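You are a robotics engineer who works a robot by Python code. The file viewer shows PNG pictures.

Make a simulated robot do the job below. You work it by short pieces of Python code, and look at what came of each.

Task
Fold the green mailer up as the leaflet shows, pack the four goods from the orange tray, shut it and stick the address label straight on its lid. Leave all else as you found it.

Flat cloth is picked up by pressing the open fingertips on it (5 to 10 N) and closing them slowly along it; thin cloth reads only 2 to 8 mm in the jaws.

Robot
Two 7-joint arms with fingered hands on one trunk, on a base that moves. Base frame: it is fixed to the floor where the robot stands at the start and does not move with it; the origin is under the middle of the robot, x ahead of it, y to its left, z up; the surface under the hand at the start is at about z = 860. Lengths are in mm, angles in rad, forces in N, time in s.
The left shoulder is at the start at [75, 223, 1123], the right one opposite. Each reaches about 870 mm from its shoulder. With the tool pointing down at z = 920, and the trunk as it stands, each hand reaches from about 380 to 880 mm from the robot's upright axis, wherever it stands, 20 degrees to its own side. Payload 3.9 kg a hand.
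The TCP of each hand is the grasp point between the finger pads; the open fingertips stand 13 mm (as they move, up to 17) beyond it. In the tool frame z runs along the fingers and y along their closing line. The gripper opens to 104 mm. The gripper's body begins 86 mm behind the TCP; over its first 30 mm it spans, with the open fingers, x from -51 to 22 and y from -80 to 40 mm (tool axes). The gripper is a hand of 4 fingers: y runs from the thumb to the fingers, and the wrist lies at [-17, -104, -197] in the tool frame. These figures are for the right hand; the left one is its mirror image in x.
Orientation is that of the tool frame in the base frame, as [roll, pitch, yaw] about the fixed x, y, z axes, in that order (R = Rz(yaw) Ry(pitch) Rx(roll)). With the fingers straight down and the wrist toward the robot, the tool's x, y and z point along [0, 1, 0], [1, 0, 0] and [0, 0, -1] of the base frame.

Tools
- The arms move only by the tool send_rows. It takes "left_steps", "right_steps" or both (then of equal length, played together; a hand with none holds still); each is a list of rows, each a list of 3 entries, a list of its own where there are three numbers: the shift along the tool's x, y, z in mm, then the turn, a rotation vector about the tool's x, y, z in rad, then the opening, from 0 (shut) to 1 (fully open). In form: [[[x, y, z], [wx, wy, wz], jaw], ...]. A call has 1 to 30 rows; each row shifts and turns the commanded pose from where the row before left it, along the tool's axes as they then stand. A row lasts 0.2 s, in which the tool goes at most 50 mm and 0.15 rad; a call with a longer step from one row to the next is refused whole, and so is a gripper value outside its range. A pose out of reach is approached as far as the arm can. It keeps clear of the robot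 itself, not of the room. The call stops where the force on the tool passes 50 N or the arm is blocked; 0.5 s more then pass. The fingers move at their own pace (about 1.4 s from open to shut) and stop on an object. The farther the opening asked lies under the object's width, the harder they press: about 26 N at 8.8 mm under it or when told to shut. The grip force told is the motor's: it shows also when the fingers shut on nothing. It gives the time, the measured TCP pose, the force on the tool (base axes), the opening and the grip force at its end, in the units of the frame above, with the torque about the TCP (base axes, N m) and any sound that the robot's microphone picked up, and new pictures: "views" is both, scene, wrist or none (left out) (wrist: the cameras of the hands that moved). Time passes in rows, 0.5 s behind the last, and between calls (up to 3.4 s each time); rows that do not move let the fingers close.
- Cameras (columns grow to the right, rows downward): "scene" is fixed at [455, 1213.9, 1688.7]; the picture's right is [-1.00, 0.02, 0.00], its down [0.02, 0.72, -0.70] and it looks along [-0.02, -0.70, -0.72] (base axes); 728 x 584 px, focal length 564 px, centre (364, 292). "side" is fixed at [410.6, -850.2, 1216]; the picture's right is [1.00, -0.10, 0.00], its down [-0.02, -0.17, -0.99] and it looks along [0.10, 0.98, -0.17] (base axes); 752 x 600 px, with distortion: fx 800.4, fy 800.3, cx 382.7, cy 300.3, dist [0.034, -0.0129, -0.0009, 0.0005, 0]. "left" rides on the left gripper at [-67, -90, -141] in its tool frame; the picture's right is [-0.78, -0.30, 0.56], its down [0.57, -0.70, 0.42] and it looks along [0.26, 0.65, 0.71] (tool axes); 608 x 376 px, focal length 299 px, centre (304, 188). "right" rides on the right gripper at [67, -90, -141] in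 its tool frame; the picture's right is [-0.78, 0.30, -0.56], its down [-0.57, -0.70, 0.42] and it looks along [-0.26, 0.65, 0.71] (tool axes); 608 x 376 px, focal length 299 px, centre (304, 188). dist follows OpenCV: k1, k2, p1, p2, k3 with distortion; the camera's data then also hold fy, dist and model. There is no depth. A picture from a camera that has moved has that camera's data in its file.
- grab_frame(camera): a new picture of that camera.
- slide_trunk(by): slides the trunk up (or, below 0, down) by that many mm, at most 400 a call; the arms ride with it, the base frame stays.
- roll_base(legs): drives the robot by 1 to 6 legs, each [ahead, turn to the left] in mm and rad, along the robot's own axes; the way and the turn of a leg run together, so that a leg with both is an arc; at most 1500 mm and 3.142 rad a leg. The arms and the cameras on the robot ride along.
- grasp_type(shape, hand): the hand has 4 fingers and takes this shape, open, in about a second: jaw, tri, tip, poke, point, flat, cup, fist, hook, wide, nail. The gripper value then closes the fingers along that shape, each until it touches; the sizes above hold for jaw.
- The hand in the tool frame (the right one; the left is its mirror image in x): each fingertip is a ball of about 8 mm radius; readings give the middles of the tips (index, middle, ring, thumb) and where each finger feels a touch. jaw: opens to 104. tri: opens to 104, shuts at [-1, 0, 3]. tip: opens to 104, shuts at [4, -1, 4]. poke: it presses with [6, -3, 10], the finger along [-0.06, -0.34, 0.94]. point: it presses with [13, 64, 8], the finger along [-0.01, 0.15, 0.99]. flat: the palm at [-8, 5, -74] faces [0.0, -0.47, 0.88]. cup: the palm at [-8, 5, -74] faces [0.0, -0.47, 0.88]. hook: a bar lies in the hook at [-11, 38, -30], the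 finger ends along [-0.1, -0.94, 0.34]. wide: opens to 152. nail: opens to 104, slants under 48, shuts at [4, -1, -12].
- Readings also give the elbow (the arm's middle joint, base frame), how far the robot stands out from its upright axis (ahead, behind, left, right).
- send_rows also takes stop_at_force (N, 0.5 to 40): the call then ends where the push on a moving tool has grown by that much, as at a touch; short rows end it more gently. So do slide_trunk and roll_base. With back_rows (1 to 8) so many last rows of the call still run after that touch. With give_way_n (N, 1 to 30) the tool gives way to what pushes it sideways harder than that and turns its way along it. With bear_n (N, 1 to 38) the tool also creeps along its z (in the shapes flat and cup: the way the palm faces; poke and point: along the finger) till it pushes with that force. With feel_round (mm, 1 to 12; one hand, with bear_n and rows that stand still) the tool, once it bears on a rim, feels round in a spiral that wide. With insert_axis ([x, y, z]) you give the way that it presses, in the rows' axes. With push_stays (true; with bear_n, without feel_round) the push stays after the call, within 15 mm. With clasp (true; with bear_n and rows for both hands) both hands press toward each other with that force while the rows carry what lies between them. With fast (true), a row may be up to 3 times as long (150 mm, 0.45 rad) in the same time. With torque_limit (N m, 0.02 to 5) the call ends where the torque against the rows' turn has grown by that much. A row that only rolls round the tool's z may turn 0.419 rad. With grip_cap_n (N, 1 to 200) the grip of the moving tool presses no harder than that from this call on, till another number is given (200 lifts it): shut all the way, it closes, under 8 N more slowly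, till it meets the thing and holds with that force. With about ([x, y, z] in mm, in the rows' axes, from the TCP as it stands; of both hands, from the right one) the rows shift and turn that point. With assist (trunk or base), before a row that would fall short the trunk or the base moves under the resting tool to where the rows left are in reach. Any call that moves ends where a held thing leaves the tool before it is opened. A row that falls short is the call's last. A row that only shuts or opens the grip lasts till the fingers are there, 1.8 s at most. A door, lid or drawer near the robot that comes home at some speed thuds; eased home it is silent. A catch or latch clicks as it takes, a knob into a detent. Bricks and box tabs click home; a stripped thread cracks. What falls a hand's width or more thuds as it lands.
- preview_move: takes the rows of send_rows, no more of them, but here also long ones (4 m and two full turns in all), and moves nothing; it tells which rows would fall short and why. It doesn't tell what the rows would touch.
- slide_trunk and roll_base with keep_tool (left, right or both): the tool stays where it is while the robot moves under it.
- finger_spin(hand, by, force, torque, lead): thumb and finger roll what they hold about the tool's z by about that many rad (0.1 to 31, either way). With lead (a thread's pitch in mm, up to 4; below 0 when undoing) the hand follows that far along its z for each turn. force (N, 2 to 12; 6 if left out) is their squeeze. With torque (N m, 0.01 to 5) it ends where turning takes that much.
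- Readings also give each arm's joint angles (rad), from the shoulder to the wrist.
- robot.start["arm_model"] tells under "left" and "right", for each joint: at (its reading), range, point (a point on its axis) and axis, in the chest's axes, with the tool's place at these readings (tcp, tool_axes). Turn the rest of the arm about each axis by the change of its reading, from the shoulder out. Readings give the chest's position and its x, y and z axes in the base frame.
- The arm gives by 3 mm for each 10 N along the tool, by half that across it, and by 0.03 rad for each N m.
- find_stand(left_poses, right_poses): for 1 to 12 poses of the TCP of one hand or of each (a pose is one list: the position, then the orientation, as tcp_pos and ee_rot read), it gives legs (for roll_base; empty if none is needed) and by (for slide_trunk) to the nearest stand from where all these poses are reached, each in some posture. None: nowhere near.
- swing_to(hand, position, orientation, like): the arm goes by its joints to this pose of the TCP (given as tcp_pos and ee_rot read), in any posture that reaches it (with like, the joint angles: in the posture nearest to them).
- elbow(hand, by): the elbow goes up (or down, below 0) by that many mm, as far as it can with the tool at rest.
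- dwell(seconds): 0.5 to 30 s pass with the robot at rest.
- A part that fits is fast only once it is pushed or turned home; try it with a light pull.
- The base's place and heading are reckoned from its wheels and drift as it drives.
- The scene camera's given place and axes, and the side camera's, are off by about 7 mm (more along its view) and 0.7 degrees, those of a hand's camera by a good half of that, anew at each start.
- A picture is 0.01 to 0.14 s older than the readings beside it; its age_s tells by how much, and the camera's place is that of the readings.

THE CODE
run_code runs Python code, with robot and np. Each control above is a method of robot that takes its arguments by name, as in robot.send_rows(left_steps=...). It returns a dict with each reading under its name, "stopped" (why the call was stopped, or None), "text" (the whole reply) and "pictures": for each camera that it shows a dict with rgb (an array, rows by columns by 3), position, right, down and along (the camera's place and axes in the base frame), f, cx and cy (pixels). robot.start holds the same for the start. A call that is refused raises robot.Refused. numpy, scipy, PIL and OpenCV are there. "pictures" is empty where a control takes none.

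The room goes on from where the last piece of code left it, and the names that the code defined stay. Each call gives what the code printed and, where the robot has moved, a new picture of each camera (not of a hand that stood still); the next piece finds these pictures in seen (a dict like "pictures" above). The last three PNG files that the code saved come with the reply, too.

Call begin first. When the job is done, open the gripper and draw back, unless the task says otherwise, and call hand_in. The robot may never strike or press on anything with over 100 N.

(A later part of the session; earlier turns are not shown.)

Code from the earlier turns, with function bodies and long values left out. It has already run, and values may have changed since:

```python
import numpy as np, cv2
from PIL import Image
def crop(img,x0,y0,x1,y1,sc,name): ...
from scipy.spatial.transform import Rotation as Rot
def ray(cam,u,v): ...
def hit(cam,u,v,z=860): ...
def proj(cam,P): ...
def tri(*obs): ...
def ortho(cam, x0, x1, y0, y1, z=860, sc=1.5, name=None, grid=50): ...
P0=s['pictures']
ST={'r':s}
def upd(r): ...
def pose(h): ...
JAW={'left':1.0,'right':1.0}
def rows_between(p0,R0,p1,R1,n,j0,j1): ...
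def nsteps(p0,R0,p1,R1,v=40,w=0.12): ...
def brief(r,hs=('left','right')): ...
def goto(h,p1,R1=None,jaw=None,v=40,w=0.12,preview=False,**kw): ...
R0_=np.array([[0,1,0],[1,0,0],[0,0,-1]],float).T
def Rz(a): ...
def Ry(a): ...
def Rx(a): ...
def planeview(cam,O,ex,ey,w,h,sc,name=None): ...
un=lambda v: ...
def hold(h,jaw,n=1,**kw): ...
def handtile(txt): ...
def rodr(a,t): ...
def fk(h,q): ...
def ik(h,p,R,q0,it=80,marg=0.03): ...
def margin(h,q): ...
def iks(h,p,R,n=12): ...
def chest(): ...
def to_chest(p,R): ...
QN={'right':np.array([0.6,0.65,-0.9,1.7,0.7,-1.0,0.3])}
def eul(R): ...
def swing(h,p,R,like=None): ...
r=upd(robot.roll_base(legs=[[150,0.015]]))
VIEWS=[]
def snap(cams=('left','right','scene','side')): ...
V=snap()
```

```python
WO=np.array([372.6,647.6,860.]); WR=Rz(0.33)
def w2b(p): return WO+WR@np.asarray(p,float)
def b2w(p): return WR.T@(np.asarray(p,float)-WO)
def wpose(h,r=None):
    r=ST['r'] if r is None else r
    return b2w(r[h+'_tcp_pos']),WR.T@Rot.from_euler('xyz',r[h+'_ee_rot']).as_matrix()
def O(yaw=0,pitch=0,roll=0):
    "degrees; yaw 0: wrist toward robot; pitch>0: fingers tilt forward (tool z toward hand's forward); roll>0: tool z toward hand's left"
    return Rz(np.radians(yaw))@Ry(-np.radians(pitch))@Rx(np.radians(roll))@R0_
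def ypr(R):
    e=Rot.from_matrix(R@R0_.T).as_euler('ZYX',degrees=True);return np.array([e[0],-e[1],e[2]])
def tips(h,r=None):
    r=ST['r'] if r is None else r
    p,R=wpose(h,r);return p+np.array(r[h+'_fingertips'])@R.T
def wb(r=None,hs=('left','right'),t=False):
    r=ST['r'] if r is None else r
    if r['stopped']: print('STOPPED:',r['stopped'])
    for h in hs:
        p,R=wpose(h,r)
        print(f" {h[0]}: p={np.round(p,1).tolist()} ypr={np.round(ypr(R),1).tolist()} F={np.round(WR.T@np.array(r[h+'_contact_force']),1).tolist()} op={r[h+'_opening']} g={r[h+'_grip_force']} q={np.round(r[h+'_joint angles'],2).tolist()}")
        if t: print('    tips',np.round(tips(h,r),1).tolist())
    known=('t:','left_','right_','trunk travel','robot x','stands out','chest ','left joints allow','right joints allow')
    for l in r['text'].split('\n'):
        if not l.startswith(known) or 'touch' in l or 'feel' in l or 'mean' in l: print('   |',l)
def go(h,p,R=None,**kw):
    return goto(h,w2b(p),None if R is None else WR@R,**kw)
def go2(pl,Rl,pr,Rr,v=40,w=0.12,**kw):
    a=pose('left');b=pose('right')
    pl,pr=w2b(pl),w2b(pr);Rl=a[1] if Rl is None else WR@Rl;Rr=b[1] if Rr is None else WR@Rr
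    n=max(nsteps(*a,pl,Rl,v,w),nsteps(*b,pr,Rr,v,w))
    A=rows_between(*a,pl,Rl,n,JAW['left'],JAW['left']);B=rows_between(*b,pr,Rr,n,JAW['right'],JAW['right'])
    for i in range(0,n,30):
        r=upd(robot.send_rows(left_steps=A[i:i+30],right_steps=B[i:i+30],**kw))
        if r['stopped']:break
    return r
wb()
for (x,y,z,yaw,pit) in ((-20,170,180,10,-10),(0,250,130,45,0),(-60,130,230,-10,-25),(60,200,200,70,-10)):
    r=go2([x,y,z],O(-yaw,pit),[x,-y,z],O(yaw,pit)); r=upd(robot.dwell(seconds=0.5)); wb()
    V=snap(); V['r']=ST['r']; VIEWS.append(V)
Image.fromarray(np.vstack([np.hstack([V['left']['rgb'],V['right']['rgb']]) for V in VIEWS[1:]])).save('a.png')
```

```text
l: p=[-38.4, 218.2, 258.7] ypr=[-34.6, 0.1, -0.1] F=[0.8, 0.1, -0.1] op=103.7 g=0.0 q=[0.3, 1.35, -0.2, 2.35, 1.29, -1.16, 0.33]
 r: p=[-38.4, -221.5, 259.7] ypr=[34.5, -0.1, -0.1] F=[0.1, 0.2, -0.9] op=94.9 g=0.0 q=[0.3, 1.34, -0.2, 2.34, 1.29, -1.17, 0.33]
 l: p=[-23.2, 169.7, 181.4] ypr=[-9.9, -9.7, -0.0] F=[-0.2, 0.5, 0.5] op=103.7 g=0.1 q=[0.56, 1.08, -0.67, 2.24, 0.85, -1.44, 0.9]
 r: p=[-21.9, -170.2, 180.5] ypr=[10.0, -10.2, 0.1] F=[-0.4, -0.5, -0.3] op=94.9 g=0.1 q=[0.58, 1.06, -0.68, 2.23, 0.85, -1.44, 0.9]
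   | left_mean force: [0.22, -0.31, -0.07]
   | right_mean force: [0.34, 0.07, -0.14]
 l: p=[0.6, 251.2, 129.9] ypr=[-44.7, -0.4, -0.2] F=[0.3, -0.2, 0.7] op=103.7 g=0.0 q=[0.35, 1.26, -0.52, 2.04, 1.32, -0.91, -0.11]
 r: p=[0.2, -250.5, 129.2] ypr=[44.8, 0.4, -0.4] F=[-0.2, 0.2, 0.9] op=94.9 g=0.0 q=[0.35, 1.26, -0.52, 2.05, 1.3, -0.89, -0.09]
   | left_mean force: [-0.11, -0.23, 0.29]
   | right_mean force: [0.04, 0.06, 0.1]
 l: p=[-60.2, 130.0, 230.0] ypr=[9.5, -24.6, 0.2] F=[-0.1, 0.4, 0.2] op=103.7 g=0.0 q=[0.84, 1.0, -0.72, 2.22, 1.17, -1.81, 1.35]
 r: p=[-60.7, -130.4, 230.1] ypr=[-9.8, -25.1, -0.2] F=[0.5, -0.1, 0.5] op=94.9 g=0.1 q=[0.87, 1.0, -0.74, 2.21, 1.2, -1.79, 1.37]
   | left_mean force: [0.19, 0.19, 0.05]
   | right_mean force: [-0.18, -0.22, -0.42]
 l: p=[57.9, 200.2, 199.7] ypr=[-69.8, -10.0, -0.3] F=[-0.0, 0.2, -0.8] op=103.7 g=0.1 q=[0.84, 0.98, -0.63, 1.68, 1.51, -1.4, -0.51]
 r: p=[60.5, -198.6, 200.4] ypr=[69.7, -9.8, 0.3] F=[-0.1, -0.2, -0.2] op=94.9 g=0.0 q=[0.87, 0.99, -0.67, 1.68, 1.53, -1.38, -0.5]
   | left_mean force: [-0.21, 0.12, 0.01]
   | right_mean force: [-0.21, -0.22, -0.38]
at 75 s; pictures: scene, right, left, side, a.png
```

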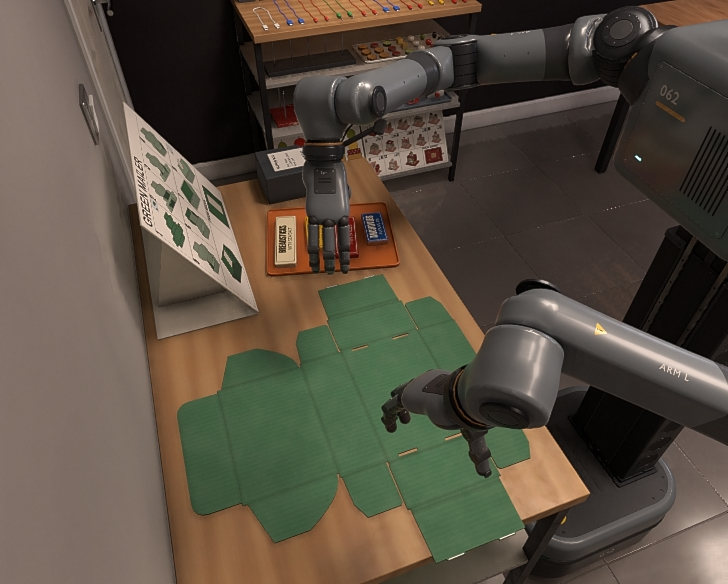

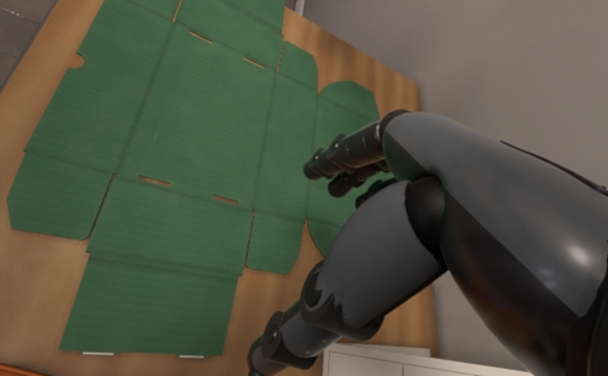

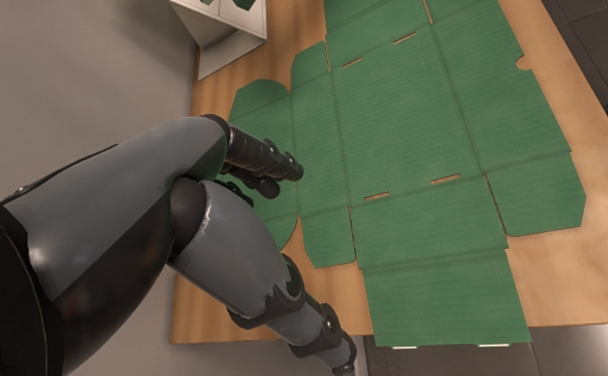

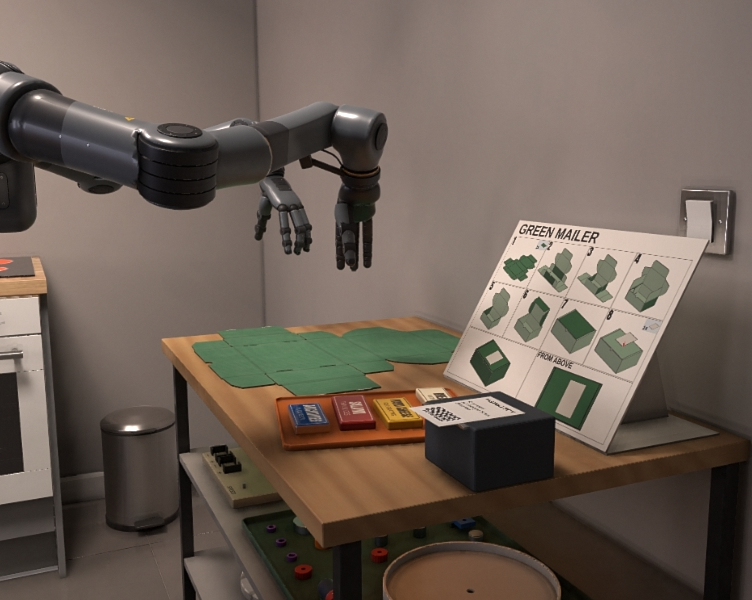

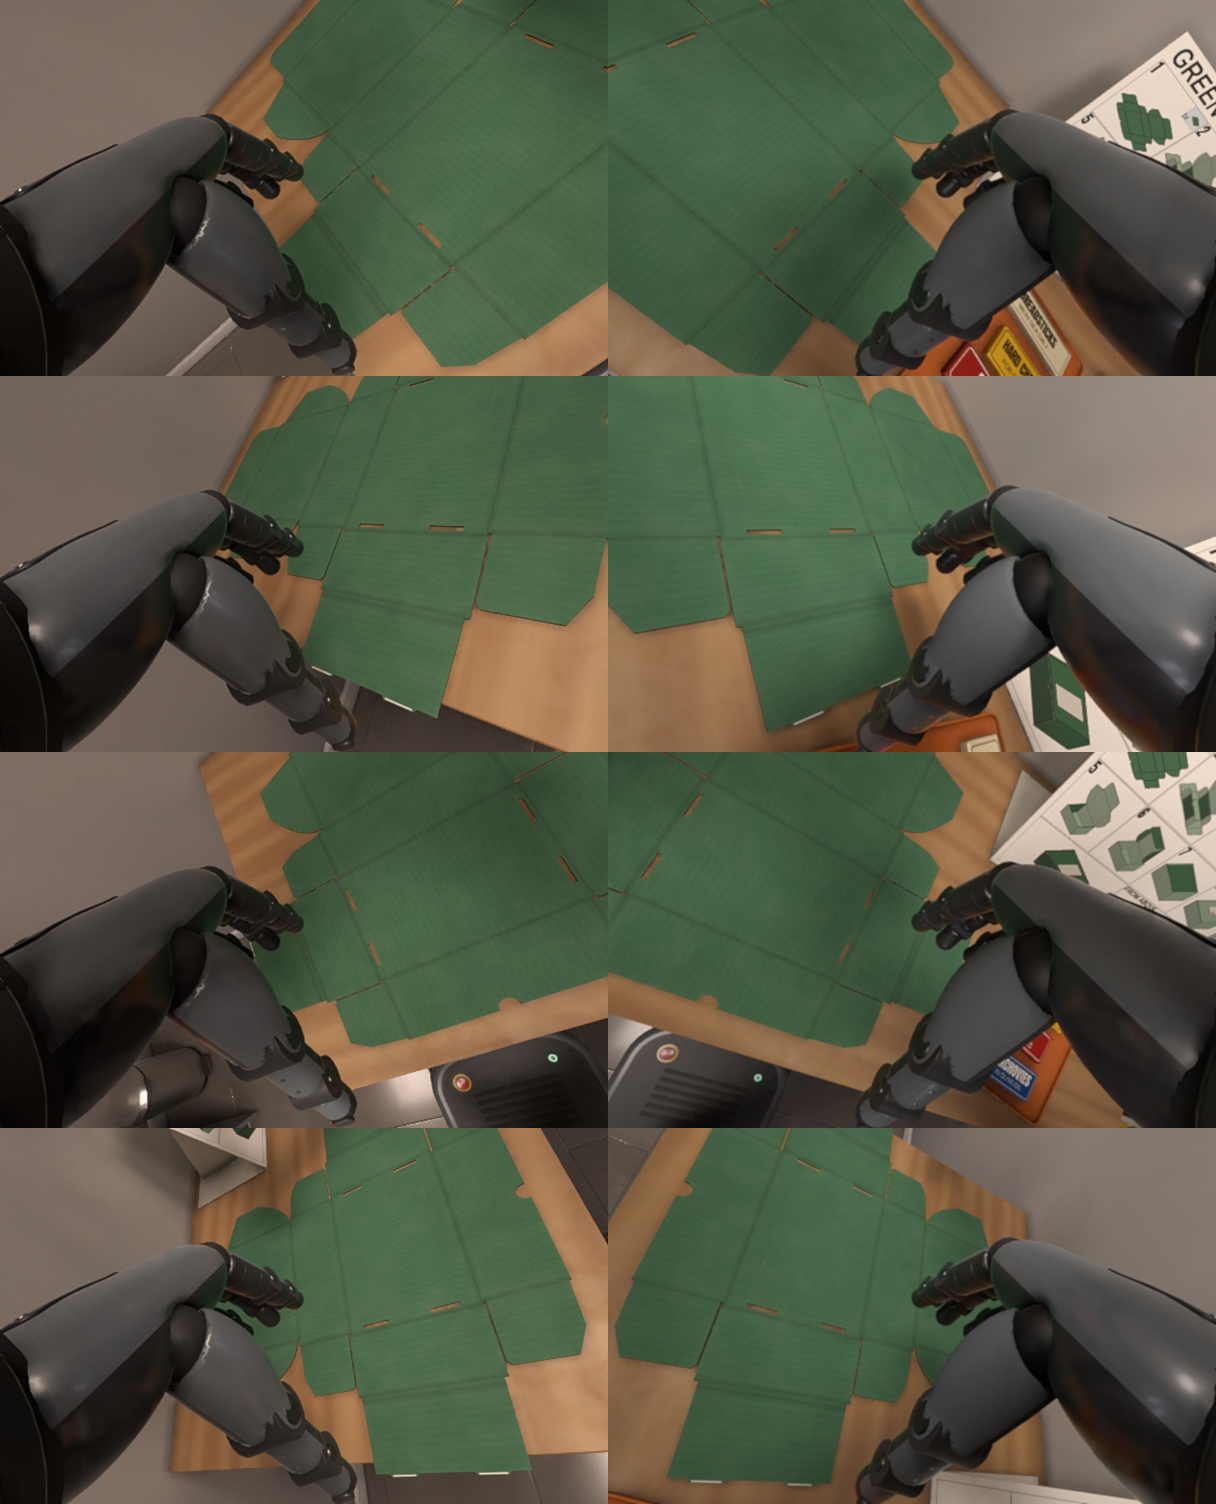

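```python
def shape(h,sh):
    JAW[h]=1.0
    return upd(robot.grasp_type(shape=sh,hand=h))
def tipoff(h,i=0): return np.array(ST['r'][h+'_fingertips'][i])
def gotip(h,p,R=None,i=0,**kw):
    R=wpose(h)[1] if R is None else R
    return go(h,np.array(p,float)-R@tipoff(h,i),R,**kw)
def touch(h,d,F=2.5,step=1.0,**kw):
    p,R=wpose(h);d=np.array(d,float);n=min(30,int(np.ceil(np.linalg.norm(d)/step)))
    return upd(robot.send_rows(**{h+'_steps':[[(R.T@d/n).tolist(),[0,0,0],JAW[h]]]*n},stop_at_force=F,**kw))
for h,sg in (('left',1),('right',-1)):
    shape(h,'point')
for h,sg in (('left',1),('right',-1)):
    for xy in ((0,60*sg),(-130,215*sg)):
        gotip(h,[xy[0],xy[1],60],O(-sg*45))
        gotip(h,[xy[0],xy[1],22])
        r=touch(h,[0,0,-24],F=2.5); wb(r,[h],t=True)
        gotip(h,[xy[0],xy[1],60])
    gotip(h,[-100,215*sg,150])
```

```text
STOPPED: stopped in row 16 (left hand): the force on the tool changed by as much as was asked; the commanded pose now lies on the row's line, as far along as the tool got
 l: p=[-35.5, 114.3, 9.0] ypr=[-45.3, 0.5, -0.2] F=[-0.0, 0.5, 2.1] op=0.0 g=0.1 q=[0.31, 0.87, -0.83, 1.98, 0.69, -0.84, 0.18]
    tips [[-0.0, 60.9, 9.7], [-32.5, 127.0, 65.5], [-22.0, 143.0, 69.0], [-27.8, 79.9, 35.4]]
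   | left_touch: [[-12.5, 63.1, 6.3], -, -, -]
   | stopped in row 16 (left hand): the force on the tool changed by as much as was asked; the commanded pose now lies on the row's line, as far along as the tool got
STOPPED: stopped in row 19 (left hand): the force on the tool changed by as much as was asked; the commanded pose now lies on the row's line, as far along as the tool got
 l: p=[-164.6, 269.5, 6.1] ypr=[-44.8, 0.0, 0.1] F=[-0.9, 0.3, 1.9] op=96.1 g=0.1 q=[-0.31, 1.44, -0.51, 2.28, 0.87, -0.44, 0.04]
    tips [[-128.7, 216.3, 6.2], [-161.5, 281.7, 62.7], [-151.1, 297.7, 66.3], [-156.5, 234.9, 32.2]]
   | left_touch: [[-13.4, 62.1, 6.3], -, -, -]
   | stopped in row 19 (left hand): the force on the tool changed by as much as was asked; the commanded pose now lies on the row's line, as far along as the tool got
STOPPED: stopped in row 17 (right hand): the force on the tool changed by as much as was asked; the commanded pose now lies on the row's line, as far along as the tool got
 r: p=[-34.4, -115.5, 8.1] ypr=[45.1, 0.4, -0.1] F=[0.3, 0.1, 1.8] op=0.0 g=0.1 q=[0.33, 0.88, -0.86, 1.98, 0.68, -0.83, 0.21]
    tips [[1.0, -62.7, 8.5], [-32.3, -128.6, 64.5], [-20.1, -144.2, 69.1], [-27.0, -80.8, 34.8]]
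   | right_touch: [[12.9, 63.5, 5.6], -, -, -]
   | stopped in row 17 (right hand): the force on the tool changed by as much as was asked; the commanded pose now lies on the row's line, as far along as the tool got
STOPPED: stopped in row 18 (right hand): the force on the tool changed by as much as was asked; the commanded pose now lies on the row's line, as far along as the tool got
 r: p=[-163.7, -267.6, 6.5] ypr=[45.2, -0.2, 0.2] F=[0.2, 0.0, 1.7] op=95.8 g=0.1 q=[-0.26, 1.45, -0.56, 2.28, 0.84, -0.43, 0.08]
    tips [[-128.5, -214.8, 6.2], [-161.0, -280.4, 62.9], [-148.7, -296.0, 67.4], [-156.1, -232.8, 32.9]]
   | right_touch: [[12.8, 63.1, 5.4], -, -, -]
   | stopped in row 18 (right hand): the force on the tool changed by as much as was asked; the commanded pose now lies on the row's line, as far along as the tool got
at 111 s; pictures: scene, right, left, side
```

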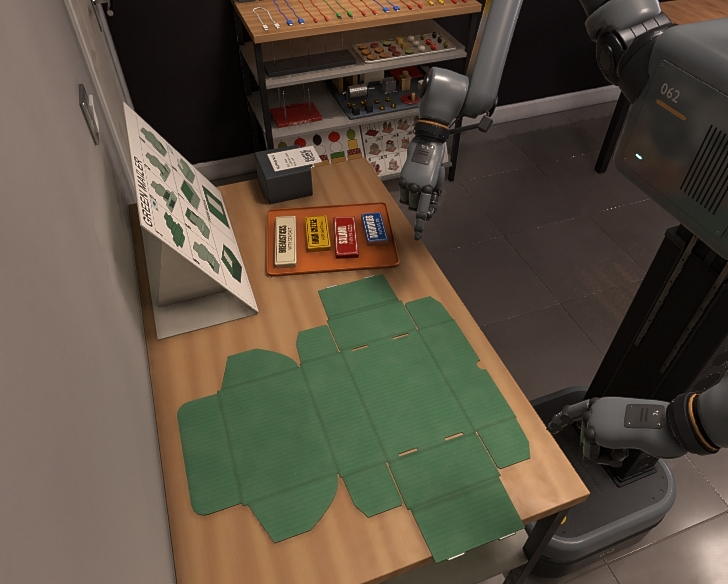

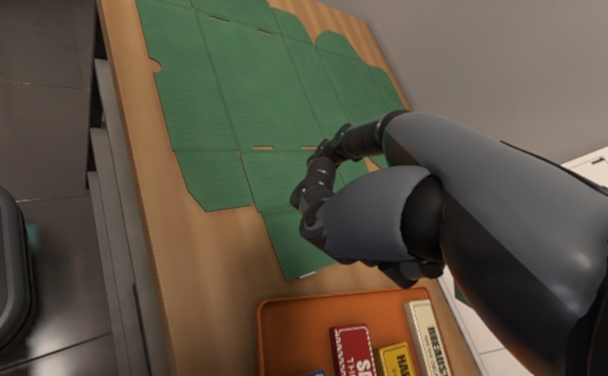

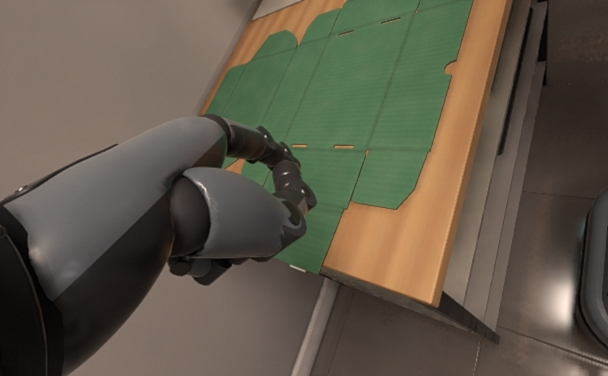

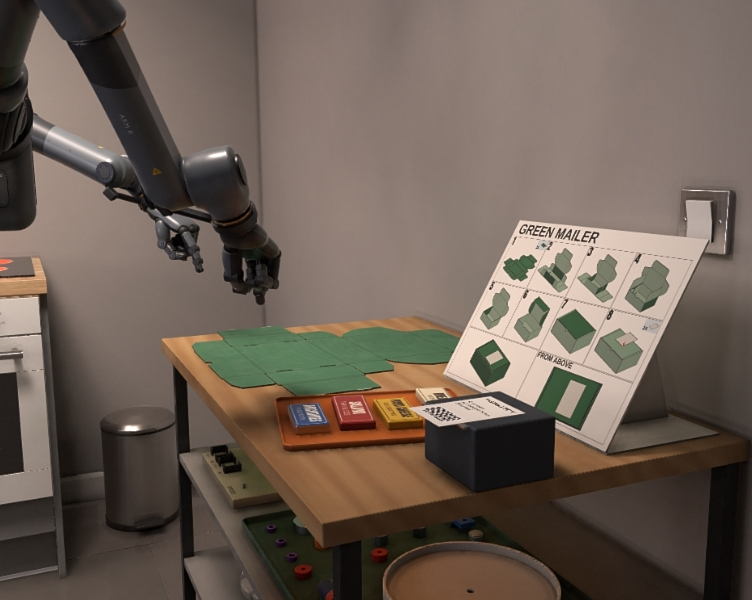

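```python
from scipy.optimize import least_squares
CORR={k:np.zeros(6) for k in('left','right','scene','side')}
def camW(cam,name,corr=None):
    c=dict(cam); x=CORR[name] if corr is None else corr
    A=WR.T@np.array([cam['right'],cam['down'],cam['along']]).T
    u,_,vt=np.linalg.svd(A);A=u@vt
    c['position']=b2w(cam['position'])+A@x[:3]
    A=A@Rot.from_rotvec(x[3:]).as_matrix()
    c['right'],c['down'],c['along']=A.T
    return c
def green(im):
    im=im.astype(np.float32);return (im[...,1]-im[...,0])/(im.sum(-1)+20)
X0,X1,Y0,Y1,SC=-200,440,-340,340,2.0
def o2w(c,r_): return np.array([X1-(r_+.5)/SC,Y1-(c+.5)/SC])
def w2o(x,y): return (Y1-y)*SC-.5,(X1-x)*SC-.5
ref=ortho(camW(P0['scene'],'scene'),X0,X1,Y0,Y1,z=3,sc=SC,grid=0)
ortho(camW(P0['scene'],'scene'),X0,X1,Y0,Y1,z=3,sc=SC,name='a.png');
ortho(camW(VIEWS[4]['right'],'right'),X0,X1,Y0,Y1,z=3,sc=SC,name='b.png');
```

```text
at 111 s; pictures: a.png, b.png
```

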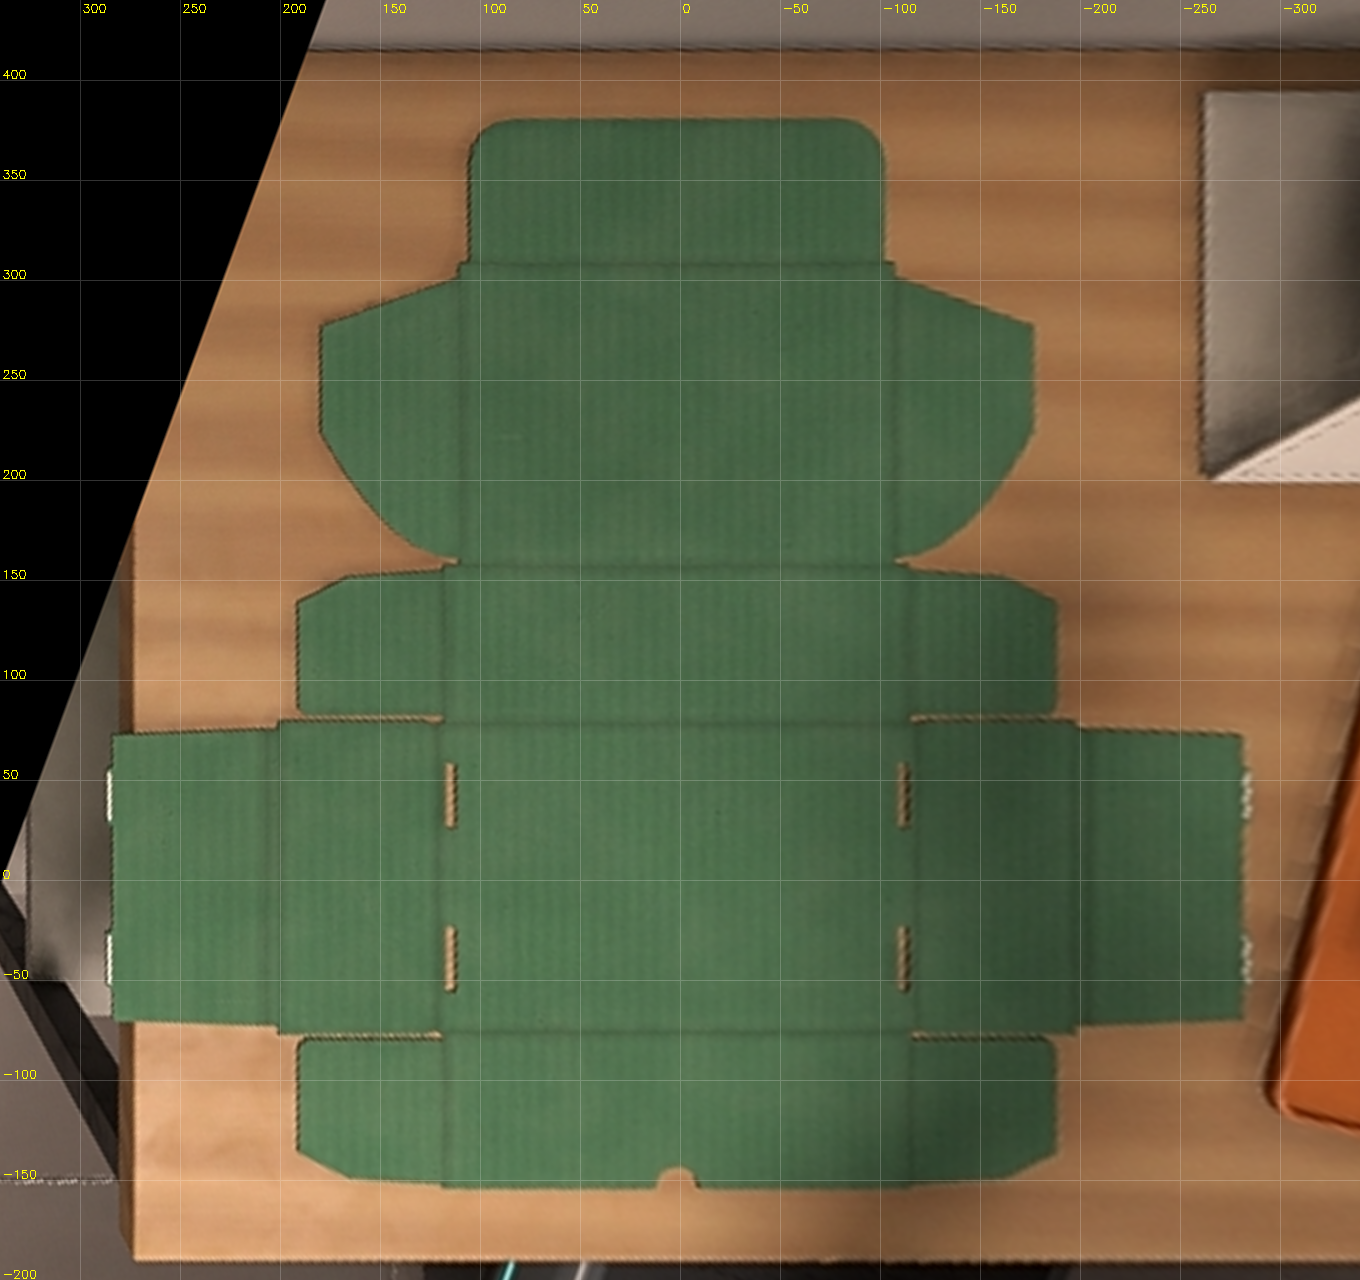

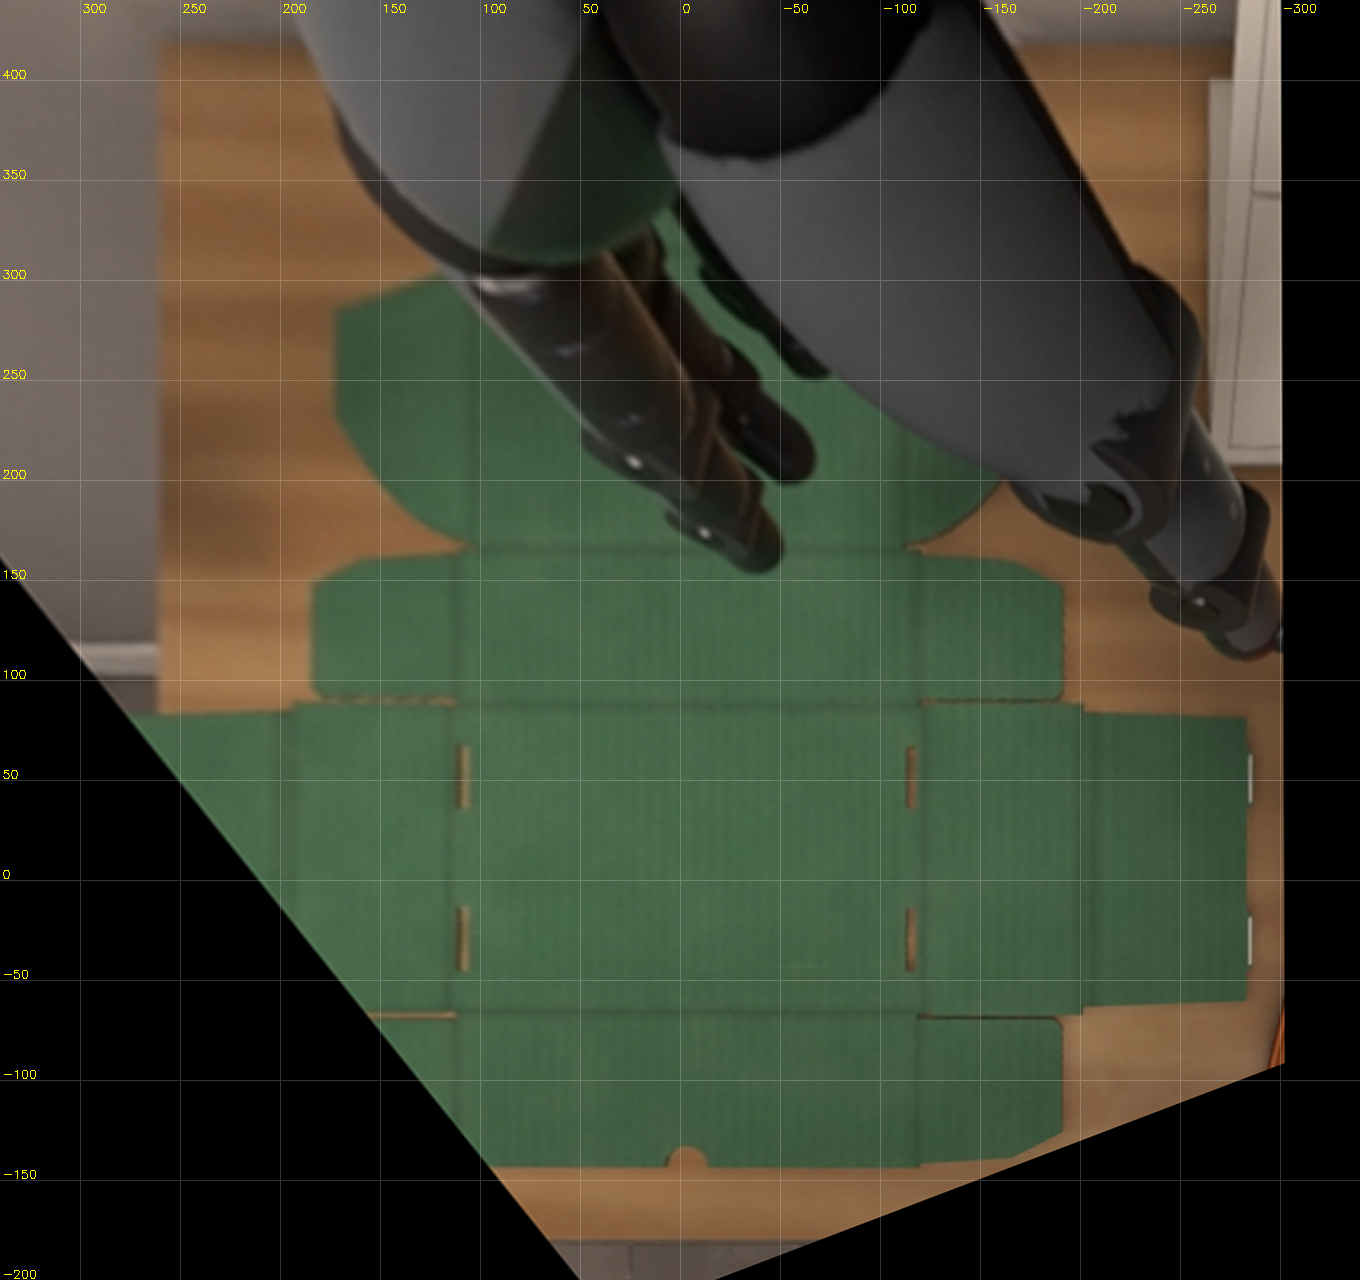

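```python
FE=np.array([(42.5,114.5),(-39.5,114.5),(42.5,-112),(-39.5,-112),(-148,1),(-78,193),(-78,-190),(83,193),(83,-190),(-140,185),(-140,-182),(143,185),(143,-182),(159,120),(159,-117),(72,-281),(-70,-281),(277,180),(277,-176),(302,110),(302,-107),(372,98),(372,-95)],float)
ZF=2.0
ref=ortho(camW(P0['scene'],'scene'),X0,X1,Y0,Y1,z=ZF,sc=SC,grid=0)
gref=cv2.GaussianBlur(green(ref),(0,0),1.2)
OBS=[]
def matchview(name,cam,S=36,Hh=40):
    c=camW(cam,name);im=ortho(c,X0,X1,Y0,Y1,z=ZF,sc=SC,grid=0);g=cv2.GaussianBlur(green(im),(0,0),1.2)
    out=[]
    for i,(x,y) in enumerate(FE):
        cc,rr=[int(round(a)) for a in w2o(x,y)]
        T=gref[rr-Hh:rr+Hh+1,cc-Hh:cc+Hh+1];I=g[rr-Hh-S:rr+Hh+S+1,cc-Hh-S:cc+Hh+S+1]
        if I.shape!=(2*(Hh+S)+1,)*2: continue
        m=cv2.matchTemplate(I,T,cv2.TM_CCOEFF_NORMED);_,mx,_,(a,b)=cv2.minMaxLoc(m)
        if mx<(0.93 if i>3 else 0.8) or a in(0,2*S) or b in (0,2*S): continue
        da=(m[b,a-1]-m[b,a+1])/(2*(m[b,a-1]-2*m[b,a]+m[b,a+1]));db=(m[b-1,a]-m[b+1,a])/(2*(m[b-1,a]-2*m[b,a]+m[b+1,a]))
        xy=np.array([x,y])-np.array([b+db-S,a+da-S])/SC
        out.append((name,cam,i,proj(c,[xy[0],xy[1],ZF])))
    return out
for V in VIEWS:
    for h in('left','right'): OBS+=matchview(h,V[h])
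for i,(x,y) in enumerate(FE): OBS.append(('scene',P0['scene'],i,proj(camW(P0['scene'],'scene'),[x,y,ZF])))
print(len(OBS))
names=['left','right','scene']
def resid(x):
    F=FE+x[18:].reshape(-1,2);res=[];cache={}
    for n,cam,i,uv in OBS:
        k=names.index(n)
        if id(cam) not in cache: cache[id(cam)]=camW(cam,n,x[6*k:6*k+6])
        res+=list((proj(cache[id(cam)],[F[i,0],F[i,1],ZF])-uv)/0.7)
    for k,sg in enumerate((4,4,10)):
        res+=list(x[6*k:6*k+3]/sg)+list(x[6*k+3:6*k+6]/(sg*0.0018))
    return np.array(res)
sol=least_squares(resid,np.zeros(18+2*len(FE)),loss='soft_l1',x_scale=np.r_[[1,1,1,.002,.002,.002]*3,np.ones(2*len(FE))])
x=sol.x;print(np.round(x[:18].reshape(3,6),4));e=resid(x)[:-18].reshape(-1,2)*0.7;print('px',np.median(np.linalg.norm(e,axis=1)),np.percentile(np.linalg.norm(e,axis=1),90))
FEW=FE+x[18:].reshape(-1,2);print(np.round(FEW,1).tolist())
for k,n in enumerate(names): CORR[n]=x[6*k:6*k+6].copy()
```

```text
138
[[ 1.00500e-01  2.12710e+00 -7.66500e+00  1.60000e-03 -3.20000e-03
  -8.40000e-03]
 [ 2.00230e+00  1.17360e+00 -2.62550e+00 -5.10000e-03  1.80000e-03
   7.90000e-03]
 [-2.33559e+01 -4.25580e+00 -9.43000e-01 -3.60000e-03  1.08000e-02
   5.70000e-03]]
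px 0.33038924922855684 0.8046662888689673
[[56.9, 109.4], [-25.6, 110.2], [54.2, -116.7], [-28.2, -115.8], [-135.6, -1.8], [-63.7, 189.7], [-67.9, -193.9], [98.2, 187.3], [93.7, -195.1], [-126.3, 182.0], [-129.9, -184.8], [158.0, 179.1], [154.2, -187.2], [173.5, 113.6], [171.0, -123.3], [82.3, -285.3], [-60.9, -283.9], [292.3, 172.5], [288.6, -182.2], [316.6, 102.0], [314.2, -114.3], [386.5, 89.6], [384.8, -102.6]]
at 111 s; pictures: none, as the robot has not moved
```

```python
ctr=FEW[:4].mean(0); dv=(FEW[0]+FEW[1]-FEW[2]-FEW[3]); ang=np.arctan2(-dv[0],dv[1]); print(ctr,np.degrees(ang))
FEB=np.array([w2b([a,b,ZF]) for a,b in FEW])
WO=w2b([ctr[0],ctr[1],0]); WR=Rz(0.33+ang)
FEW=np.array([b2w(p)[:2] for p in FEB])
V=snap()
def overlay(cam,name,pts,box=None,sc=2,out='a.png',lines=()):
    c=camW(cam,name);im=cam['rgb']
    if box is None: box=(0,0,im.shape[1],im.shape[0])
    x0,y0,x1,y1=box
    im=cv2.resize((255*(im[y0:y1,x0:x1]/255.)**0.75).astype(np.uint8),None,fx=sc,fy=sc,interpolation=cv2.INTER_CUBIC)
    f=lambda p:tuple(int(round(a)) for a in ((proj(c,p)-[x0,y0]+.5)*sc-.5))
    for p in pts: cv2.circle(im,f(p),3,(255,0,0),-1)
    for L in lines:
        for a,b in zip(L[:-1],L[1:]):
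            if min((np.array(a)-c['position'])@c['along'],(np.array(b)-c['position'])@c['along'])>20: cv2.line(im,f(a),f(b),(255,255,0),1,cv2.LINE_AA)
    if out: Image.fromarray(im).save(out)
    return im
pts=[tips('left')[0],tips('right')[0]]+[[a,b,ZF] for a,b in FEW]
overlay(V['side'],'side',pts,(140,230,480,420),4,'a.png')
overlay(V['scene'],'scene',pts,(300,170,680,560),3,'b.png')
ortho(camW(P0['scene'],'scene'),X0,X1,Y0,Y1,z=3,sc=SC,name='c.png');
```

```text
[14.31773908 -3.23811825] -0.6689556155834924
at 111 s; pictures: a.png, b.png, c.png
```

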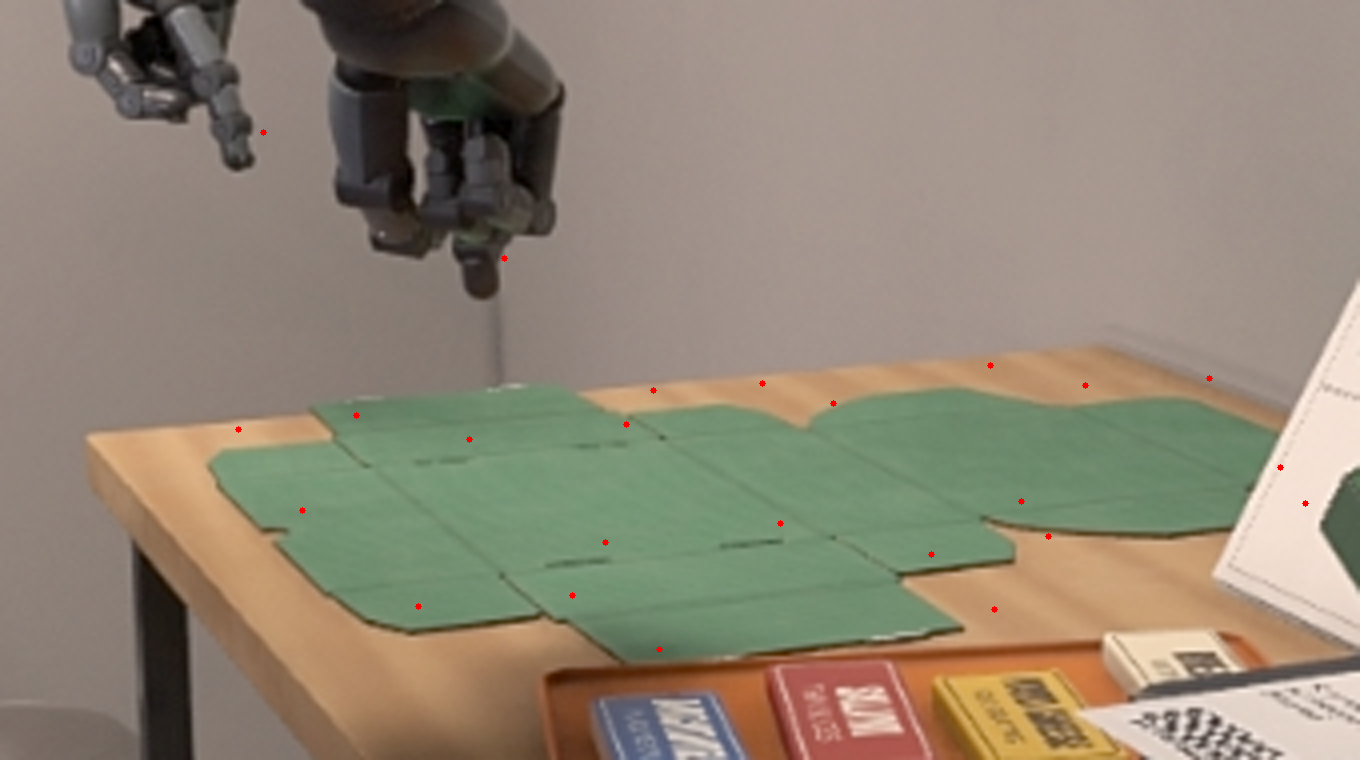

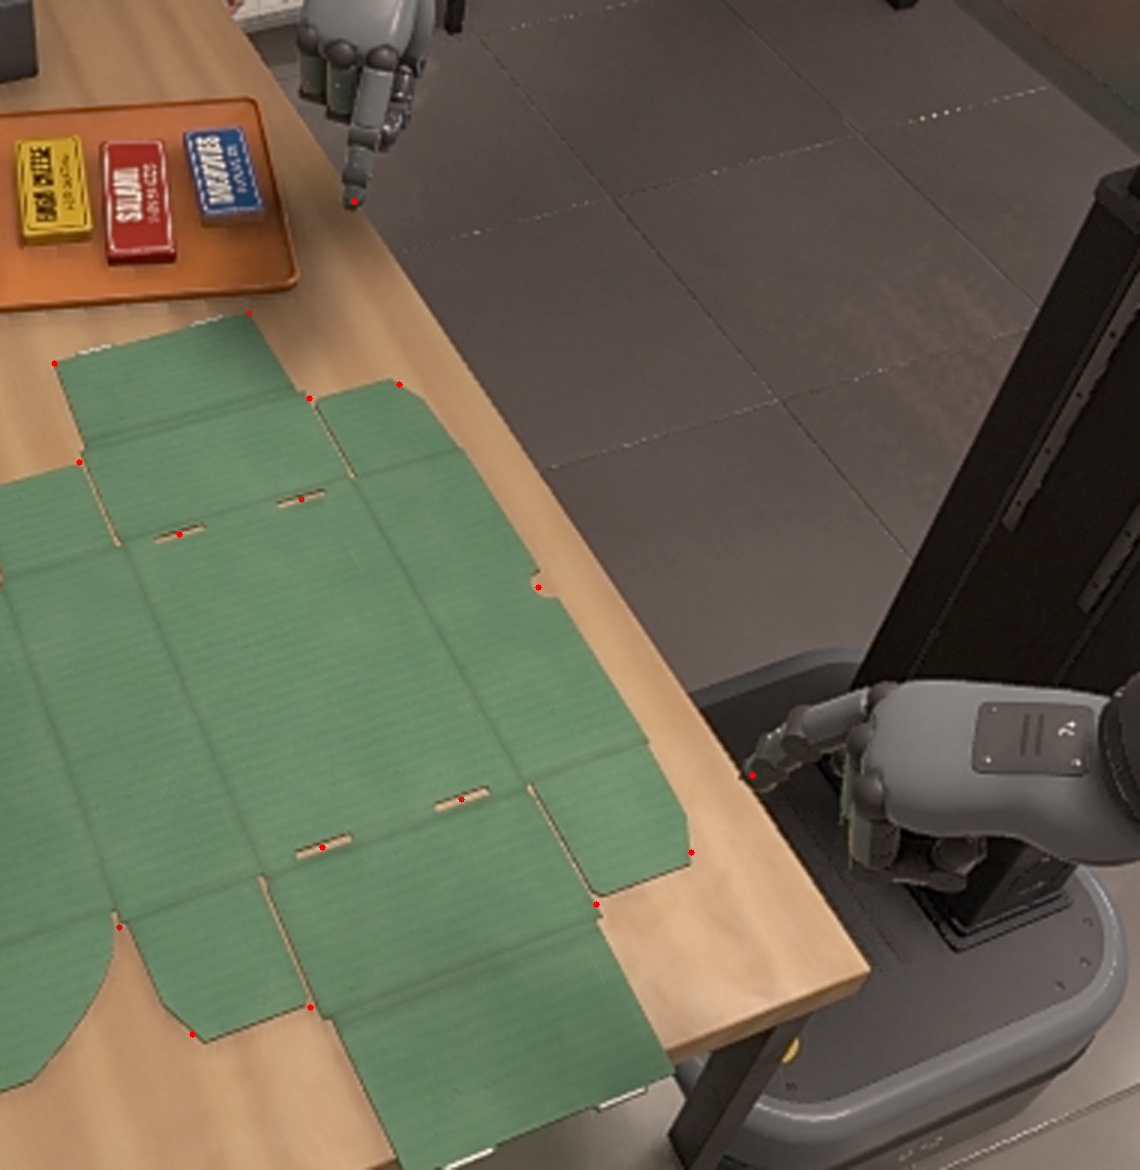

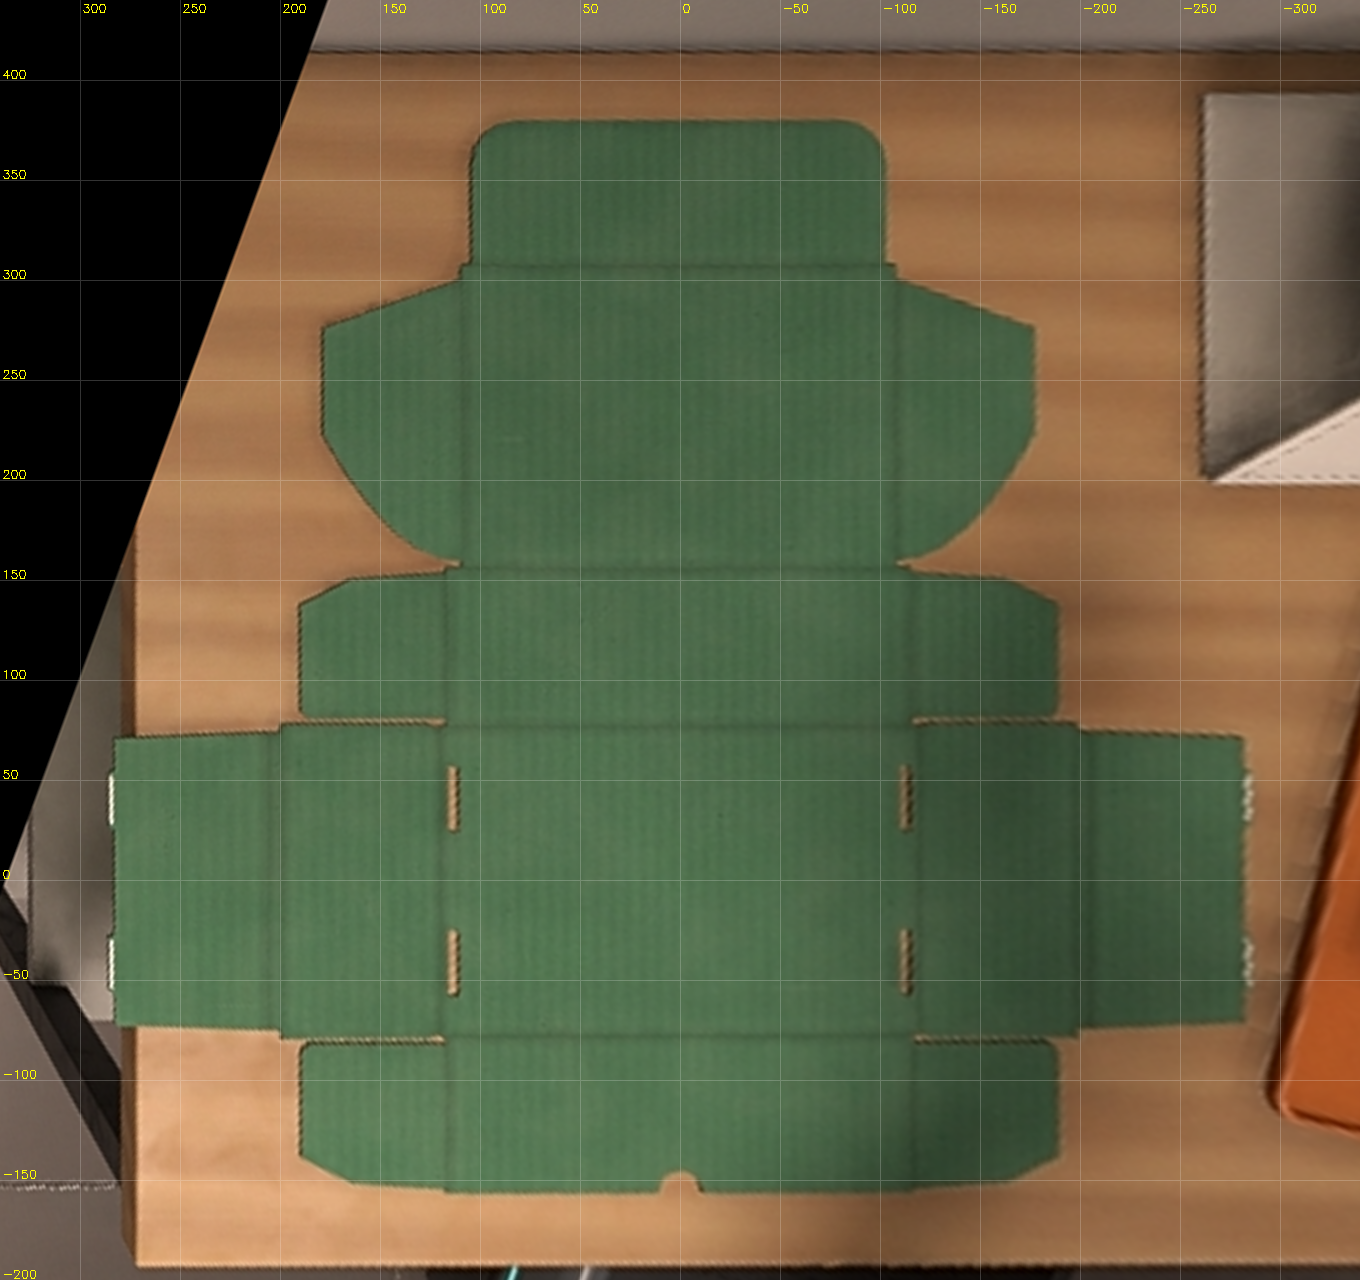

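```python
so=[(tips('left')[0],(238,153)),(tips('right')[0],(481,283)),((41,113,2),(601,445)),((-41,113,2),(441,461)),((41,-113,2),(751,544)),((-41,-113,2),(577,563)),((71,-282.5,3),(963,627)),((-71,282.5,3),(310,407)),((71,282.5,3),(563,385)),((157,-110,3),(985,518)),((-139,189.5,3),(209,465))]
def rs(x):
    c=camW(V['side'],'side',x)
    return np.r_[np.concatenate([(proj(c,p)-((np.array(uv)+.5)/4-.5+[140,230]))/0.6 for p,uv in so]),x[:3]/15,x[3:]/0.02]
sol=least_squares(rs,np.zeros(6),x_scale=[1,1,1,.002,.002,.002]);CORR['side']=sol.x;print(np.round(sol.x,4),np.round(rs(sol.x)[:-6]*.6,1))
# panel model. flat coordinates; hinge at mid thickness
HZ=1.5
PAN={}
def addp(n,par,poly,hp=None,hd=None): PAN[n]=dict(par=par,poly=np.array([[a,b,HZ] for a,b in poly],float),hp=None if hp is None else np.array([*hp,HZ],float),hd=None if hd is None else np.array([*hd,0.]))
addp('base',None,[(-77.5,-119),(77.5,-119),(77.5,119),(-77.5,119)])
addp('F','base',[(-77.5,-117),(-156,-117),(-156,117),(-77.5,117)],(-77.5,0),(0,1))
addp('B','base',[(77.5,-117),(155.5,-117),(155.5,117),(77.5,117)],(77.5,0),(0,-1))
addp('lid','B',[(155.5,-108.5),(307.5,-108.5),(307.5,108.5),(155.5,108.5)],(155.5,0),(0,-1))
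addp('tuck','lid',[(307.5,-103.5),(360,-103.5),(374,-98),(379.5,-84),(379.5,84),(374,98),(360,103.5),(307.5,103.5)],(307.5,0),(0,-1))
for n,g in(('L',1),('R',-1)):
    addp('eF'+n,'F',[(-81,g*117),(-81,g*189.5),(-139,g*189.5),(-151,g*165),(-153.5,g*117)],(0,g*117),(g,0))
    addp('eB'+n,'B',[(81,g*117),(81,g*189.5),(139,g*189.5),(151,g*165),(153.5,g*117)],(0,g*117),(g,0))
    addp('d'+n,'lid',[(160,g*108.5),(166,g*131),(179,g*148),(198,g*164),(223,g*178),(277,g*178),(300,g*108.5)],(0,g*108.5),(g,0))
    addp('o'+n,'base',[(-78.5,g*119),(-78.5,g*199),(78.5,g*199),(78.5,g*119)],(0,g*119),(g,0))
    addp('s'+n,'o'+n,[(-75,g*199),(-75,g*205.5),(75,g*205.5),(75,g*199)],(0,g*199),(g,0))
    addp('i'+n,'s'+n,[(-75,g*205.5),(-71,g*282.5),(71,g*282.5),(75,g*205.5)],(0,g*205.5),(g,0))
BX=dict(x=0.,y=0.,yaw=0.,**{k:0. for k in PAN if k!='base'})
def panelT(n,B=None):
    B=BX if B is None else B
    if n=='base': return Rz(np.radians(B['yaw'])),np.array([B['x'],B['y'],0.])
    P=PAN[n];R,t=panelT(P['par'],B);Ri=rodr(P['hd'],np.radians(B[n]))
    return R@Ri,t+R@(P['hp']-Ri@P['hp'])
def onp(n,p,B=None):
    R,t=panelT(n,B);return np.asarray(p,float)@R.T+t
def boxlines(B=None):
    return [np.vstack([onp(n,P['poly'],B),onp(n,P['poly'][:1],B)]) for n,P in PAN.items()]
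def show(V=None,model=True,cams=('scene','side'),sb=(170,170,620,584),db=(130,120,520,420)):
    V=snap() if V is None else V
    L=boxlines() if model else ()
    pts=list(tips('left'))+list(tips('right')) if model else []
    if 'scene' in cams: overlay(V['scene'],'scene',pts,sb,2.5,'a.png',L)
    if 'side' in cams: overlay(V['side'],'side',pts,db,3,'b.png',L)
    if 'hands' in cams: Image.fromarray(np.vstack([overlay(V[h],h,[],None,2,None,L) for h in('left','right')])).save('c.png')
    return V
V=show(V,cams=('scene','side','hands'))
```

```text
[ 3.6041  4.2864 -3.519   0.0098  0.0064  0.0048] [-0.6  1.5 -1.5 -0.5 -0.4  1.1  0.6  0.8  0.4  0.5  0.2  0.5  1.1  0.1
 -0.4 -0.1 -1.1  0.  -0.3 -0.3  1.9 -3.6]
at 111 s; pictures: a.png, b.png, c.png
```

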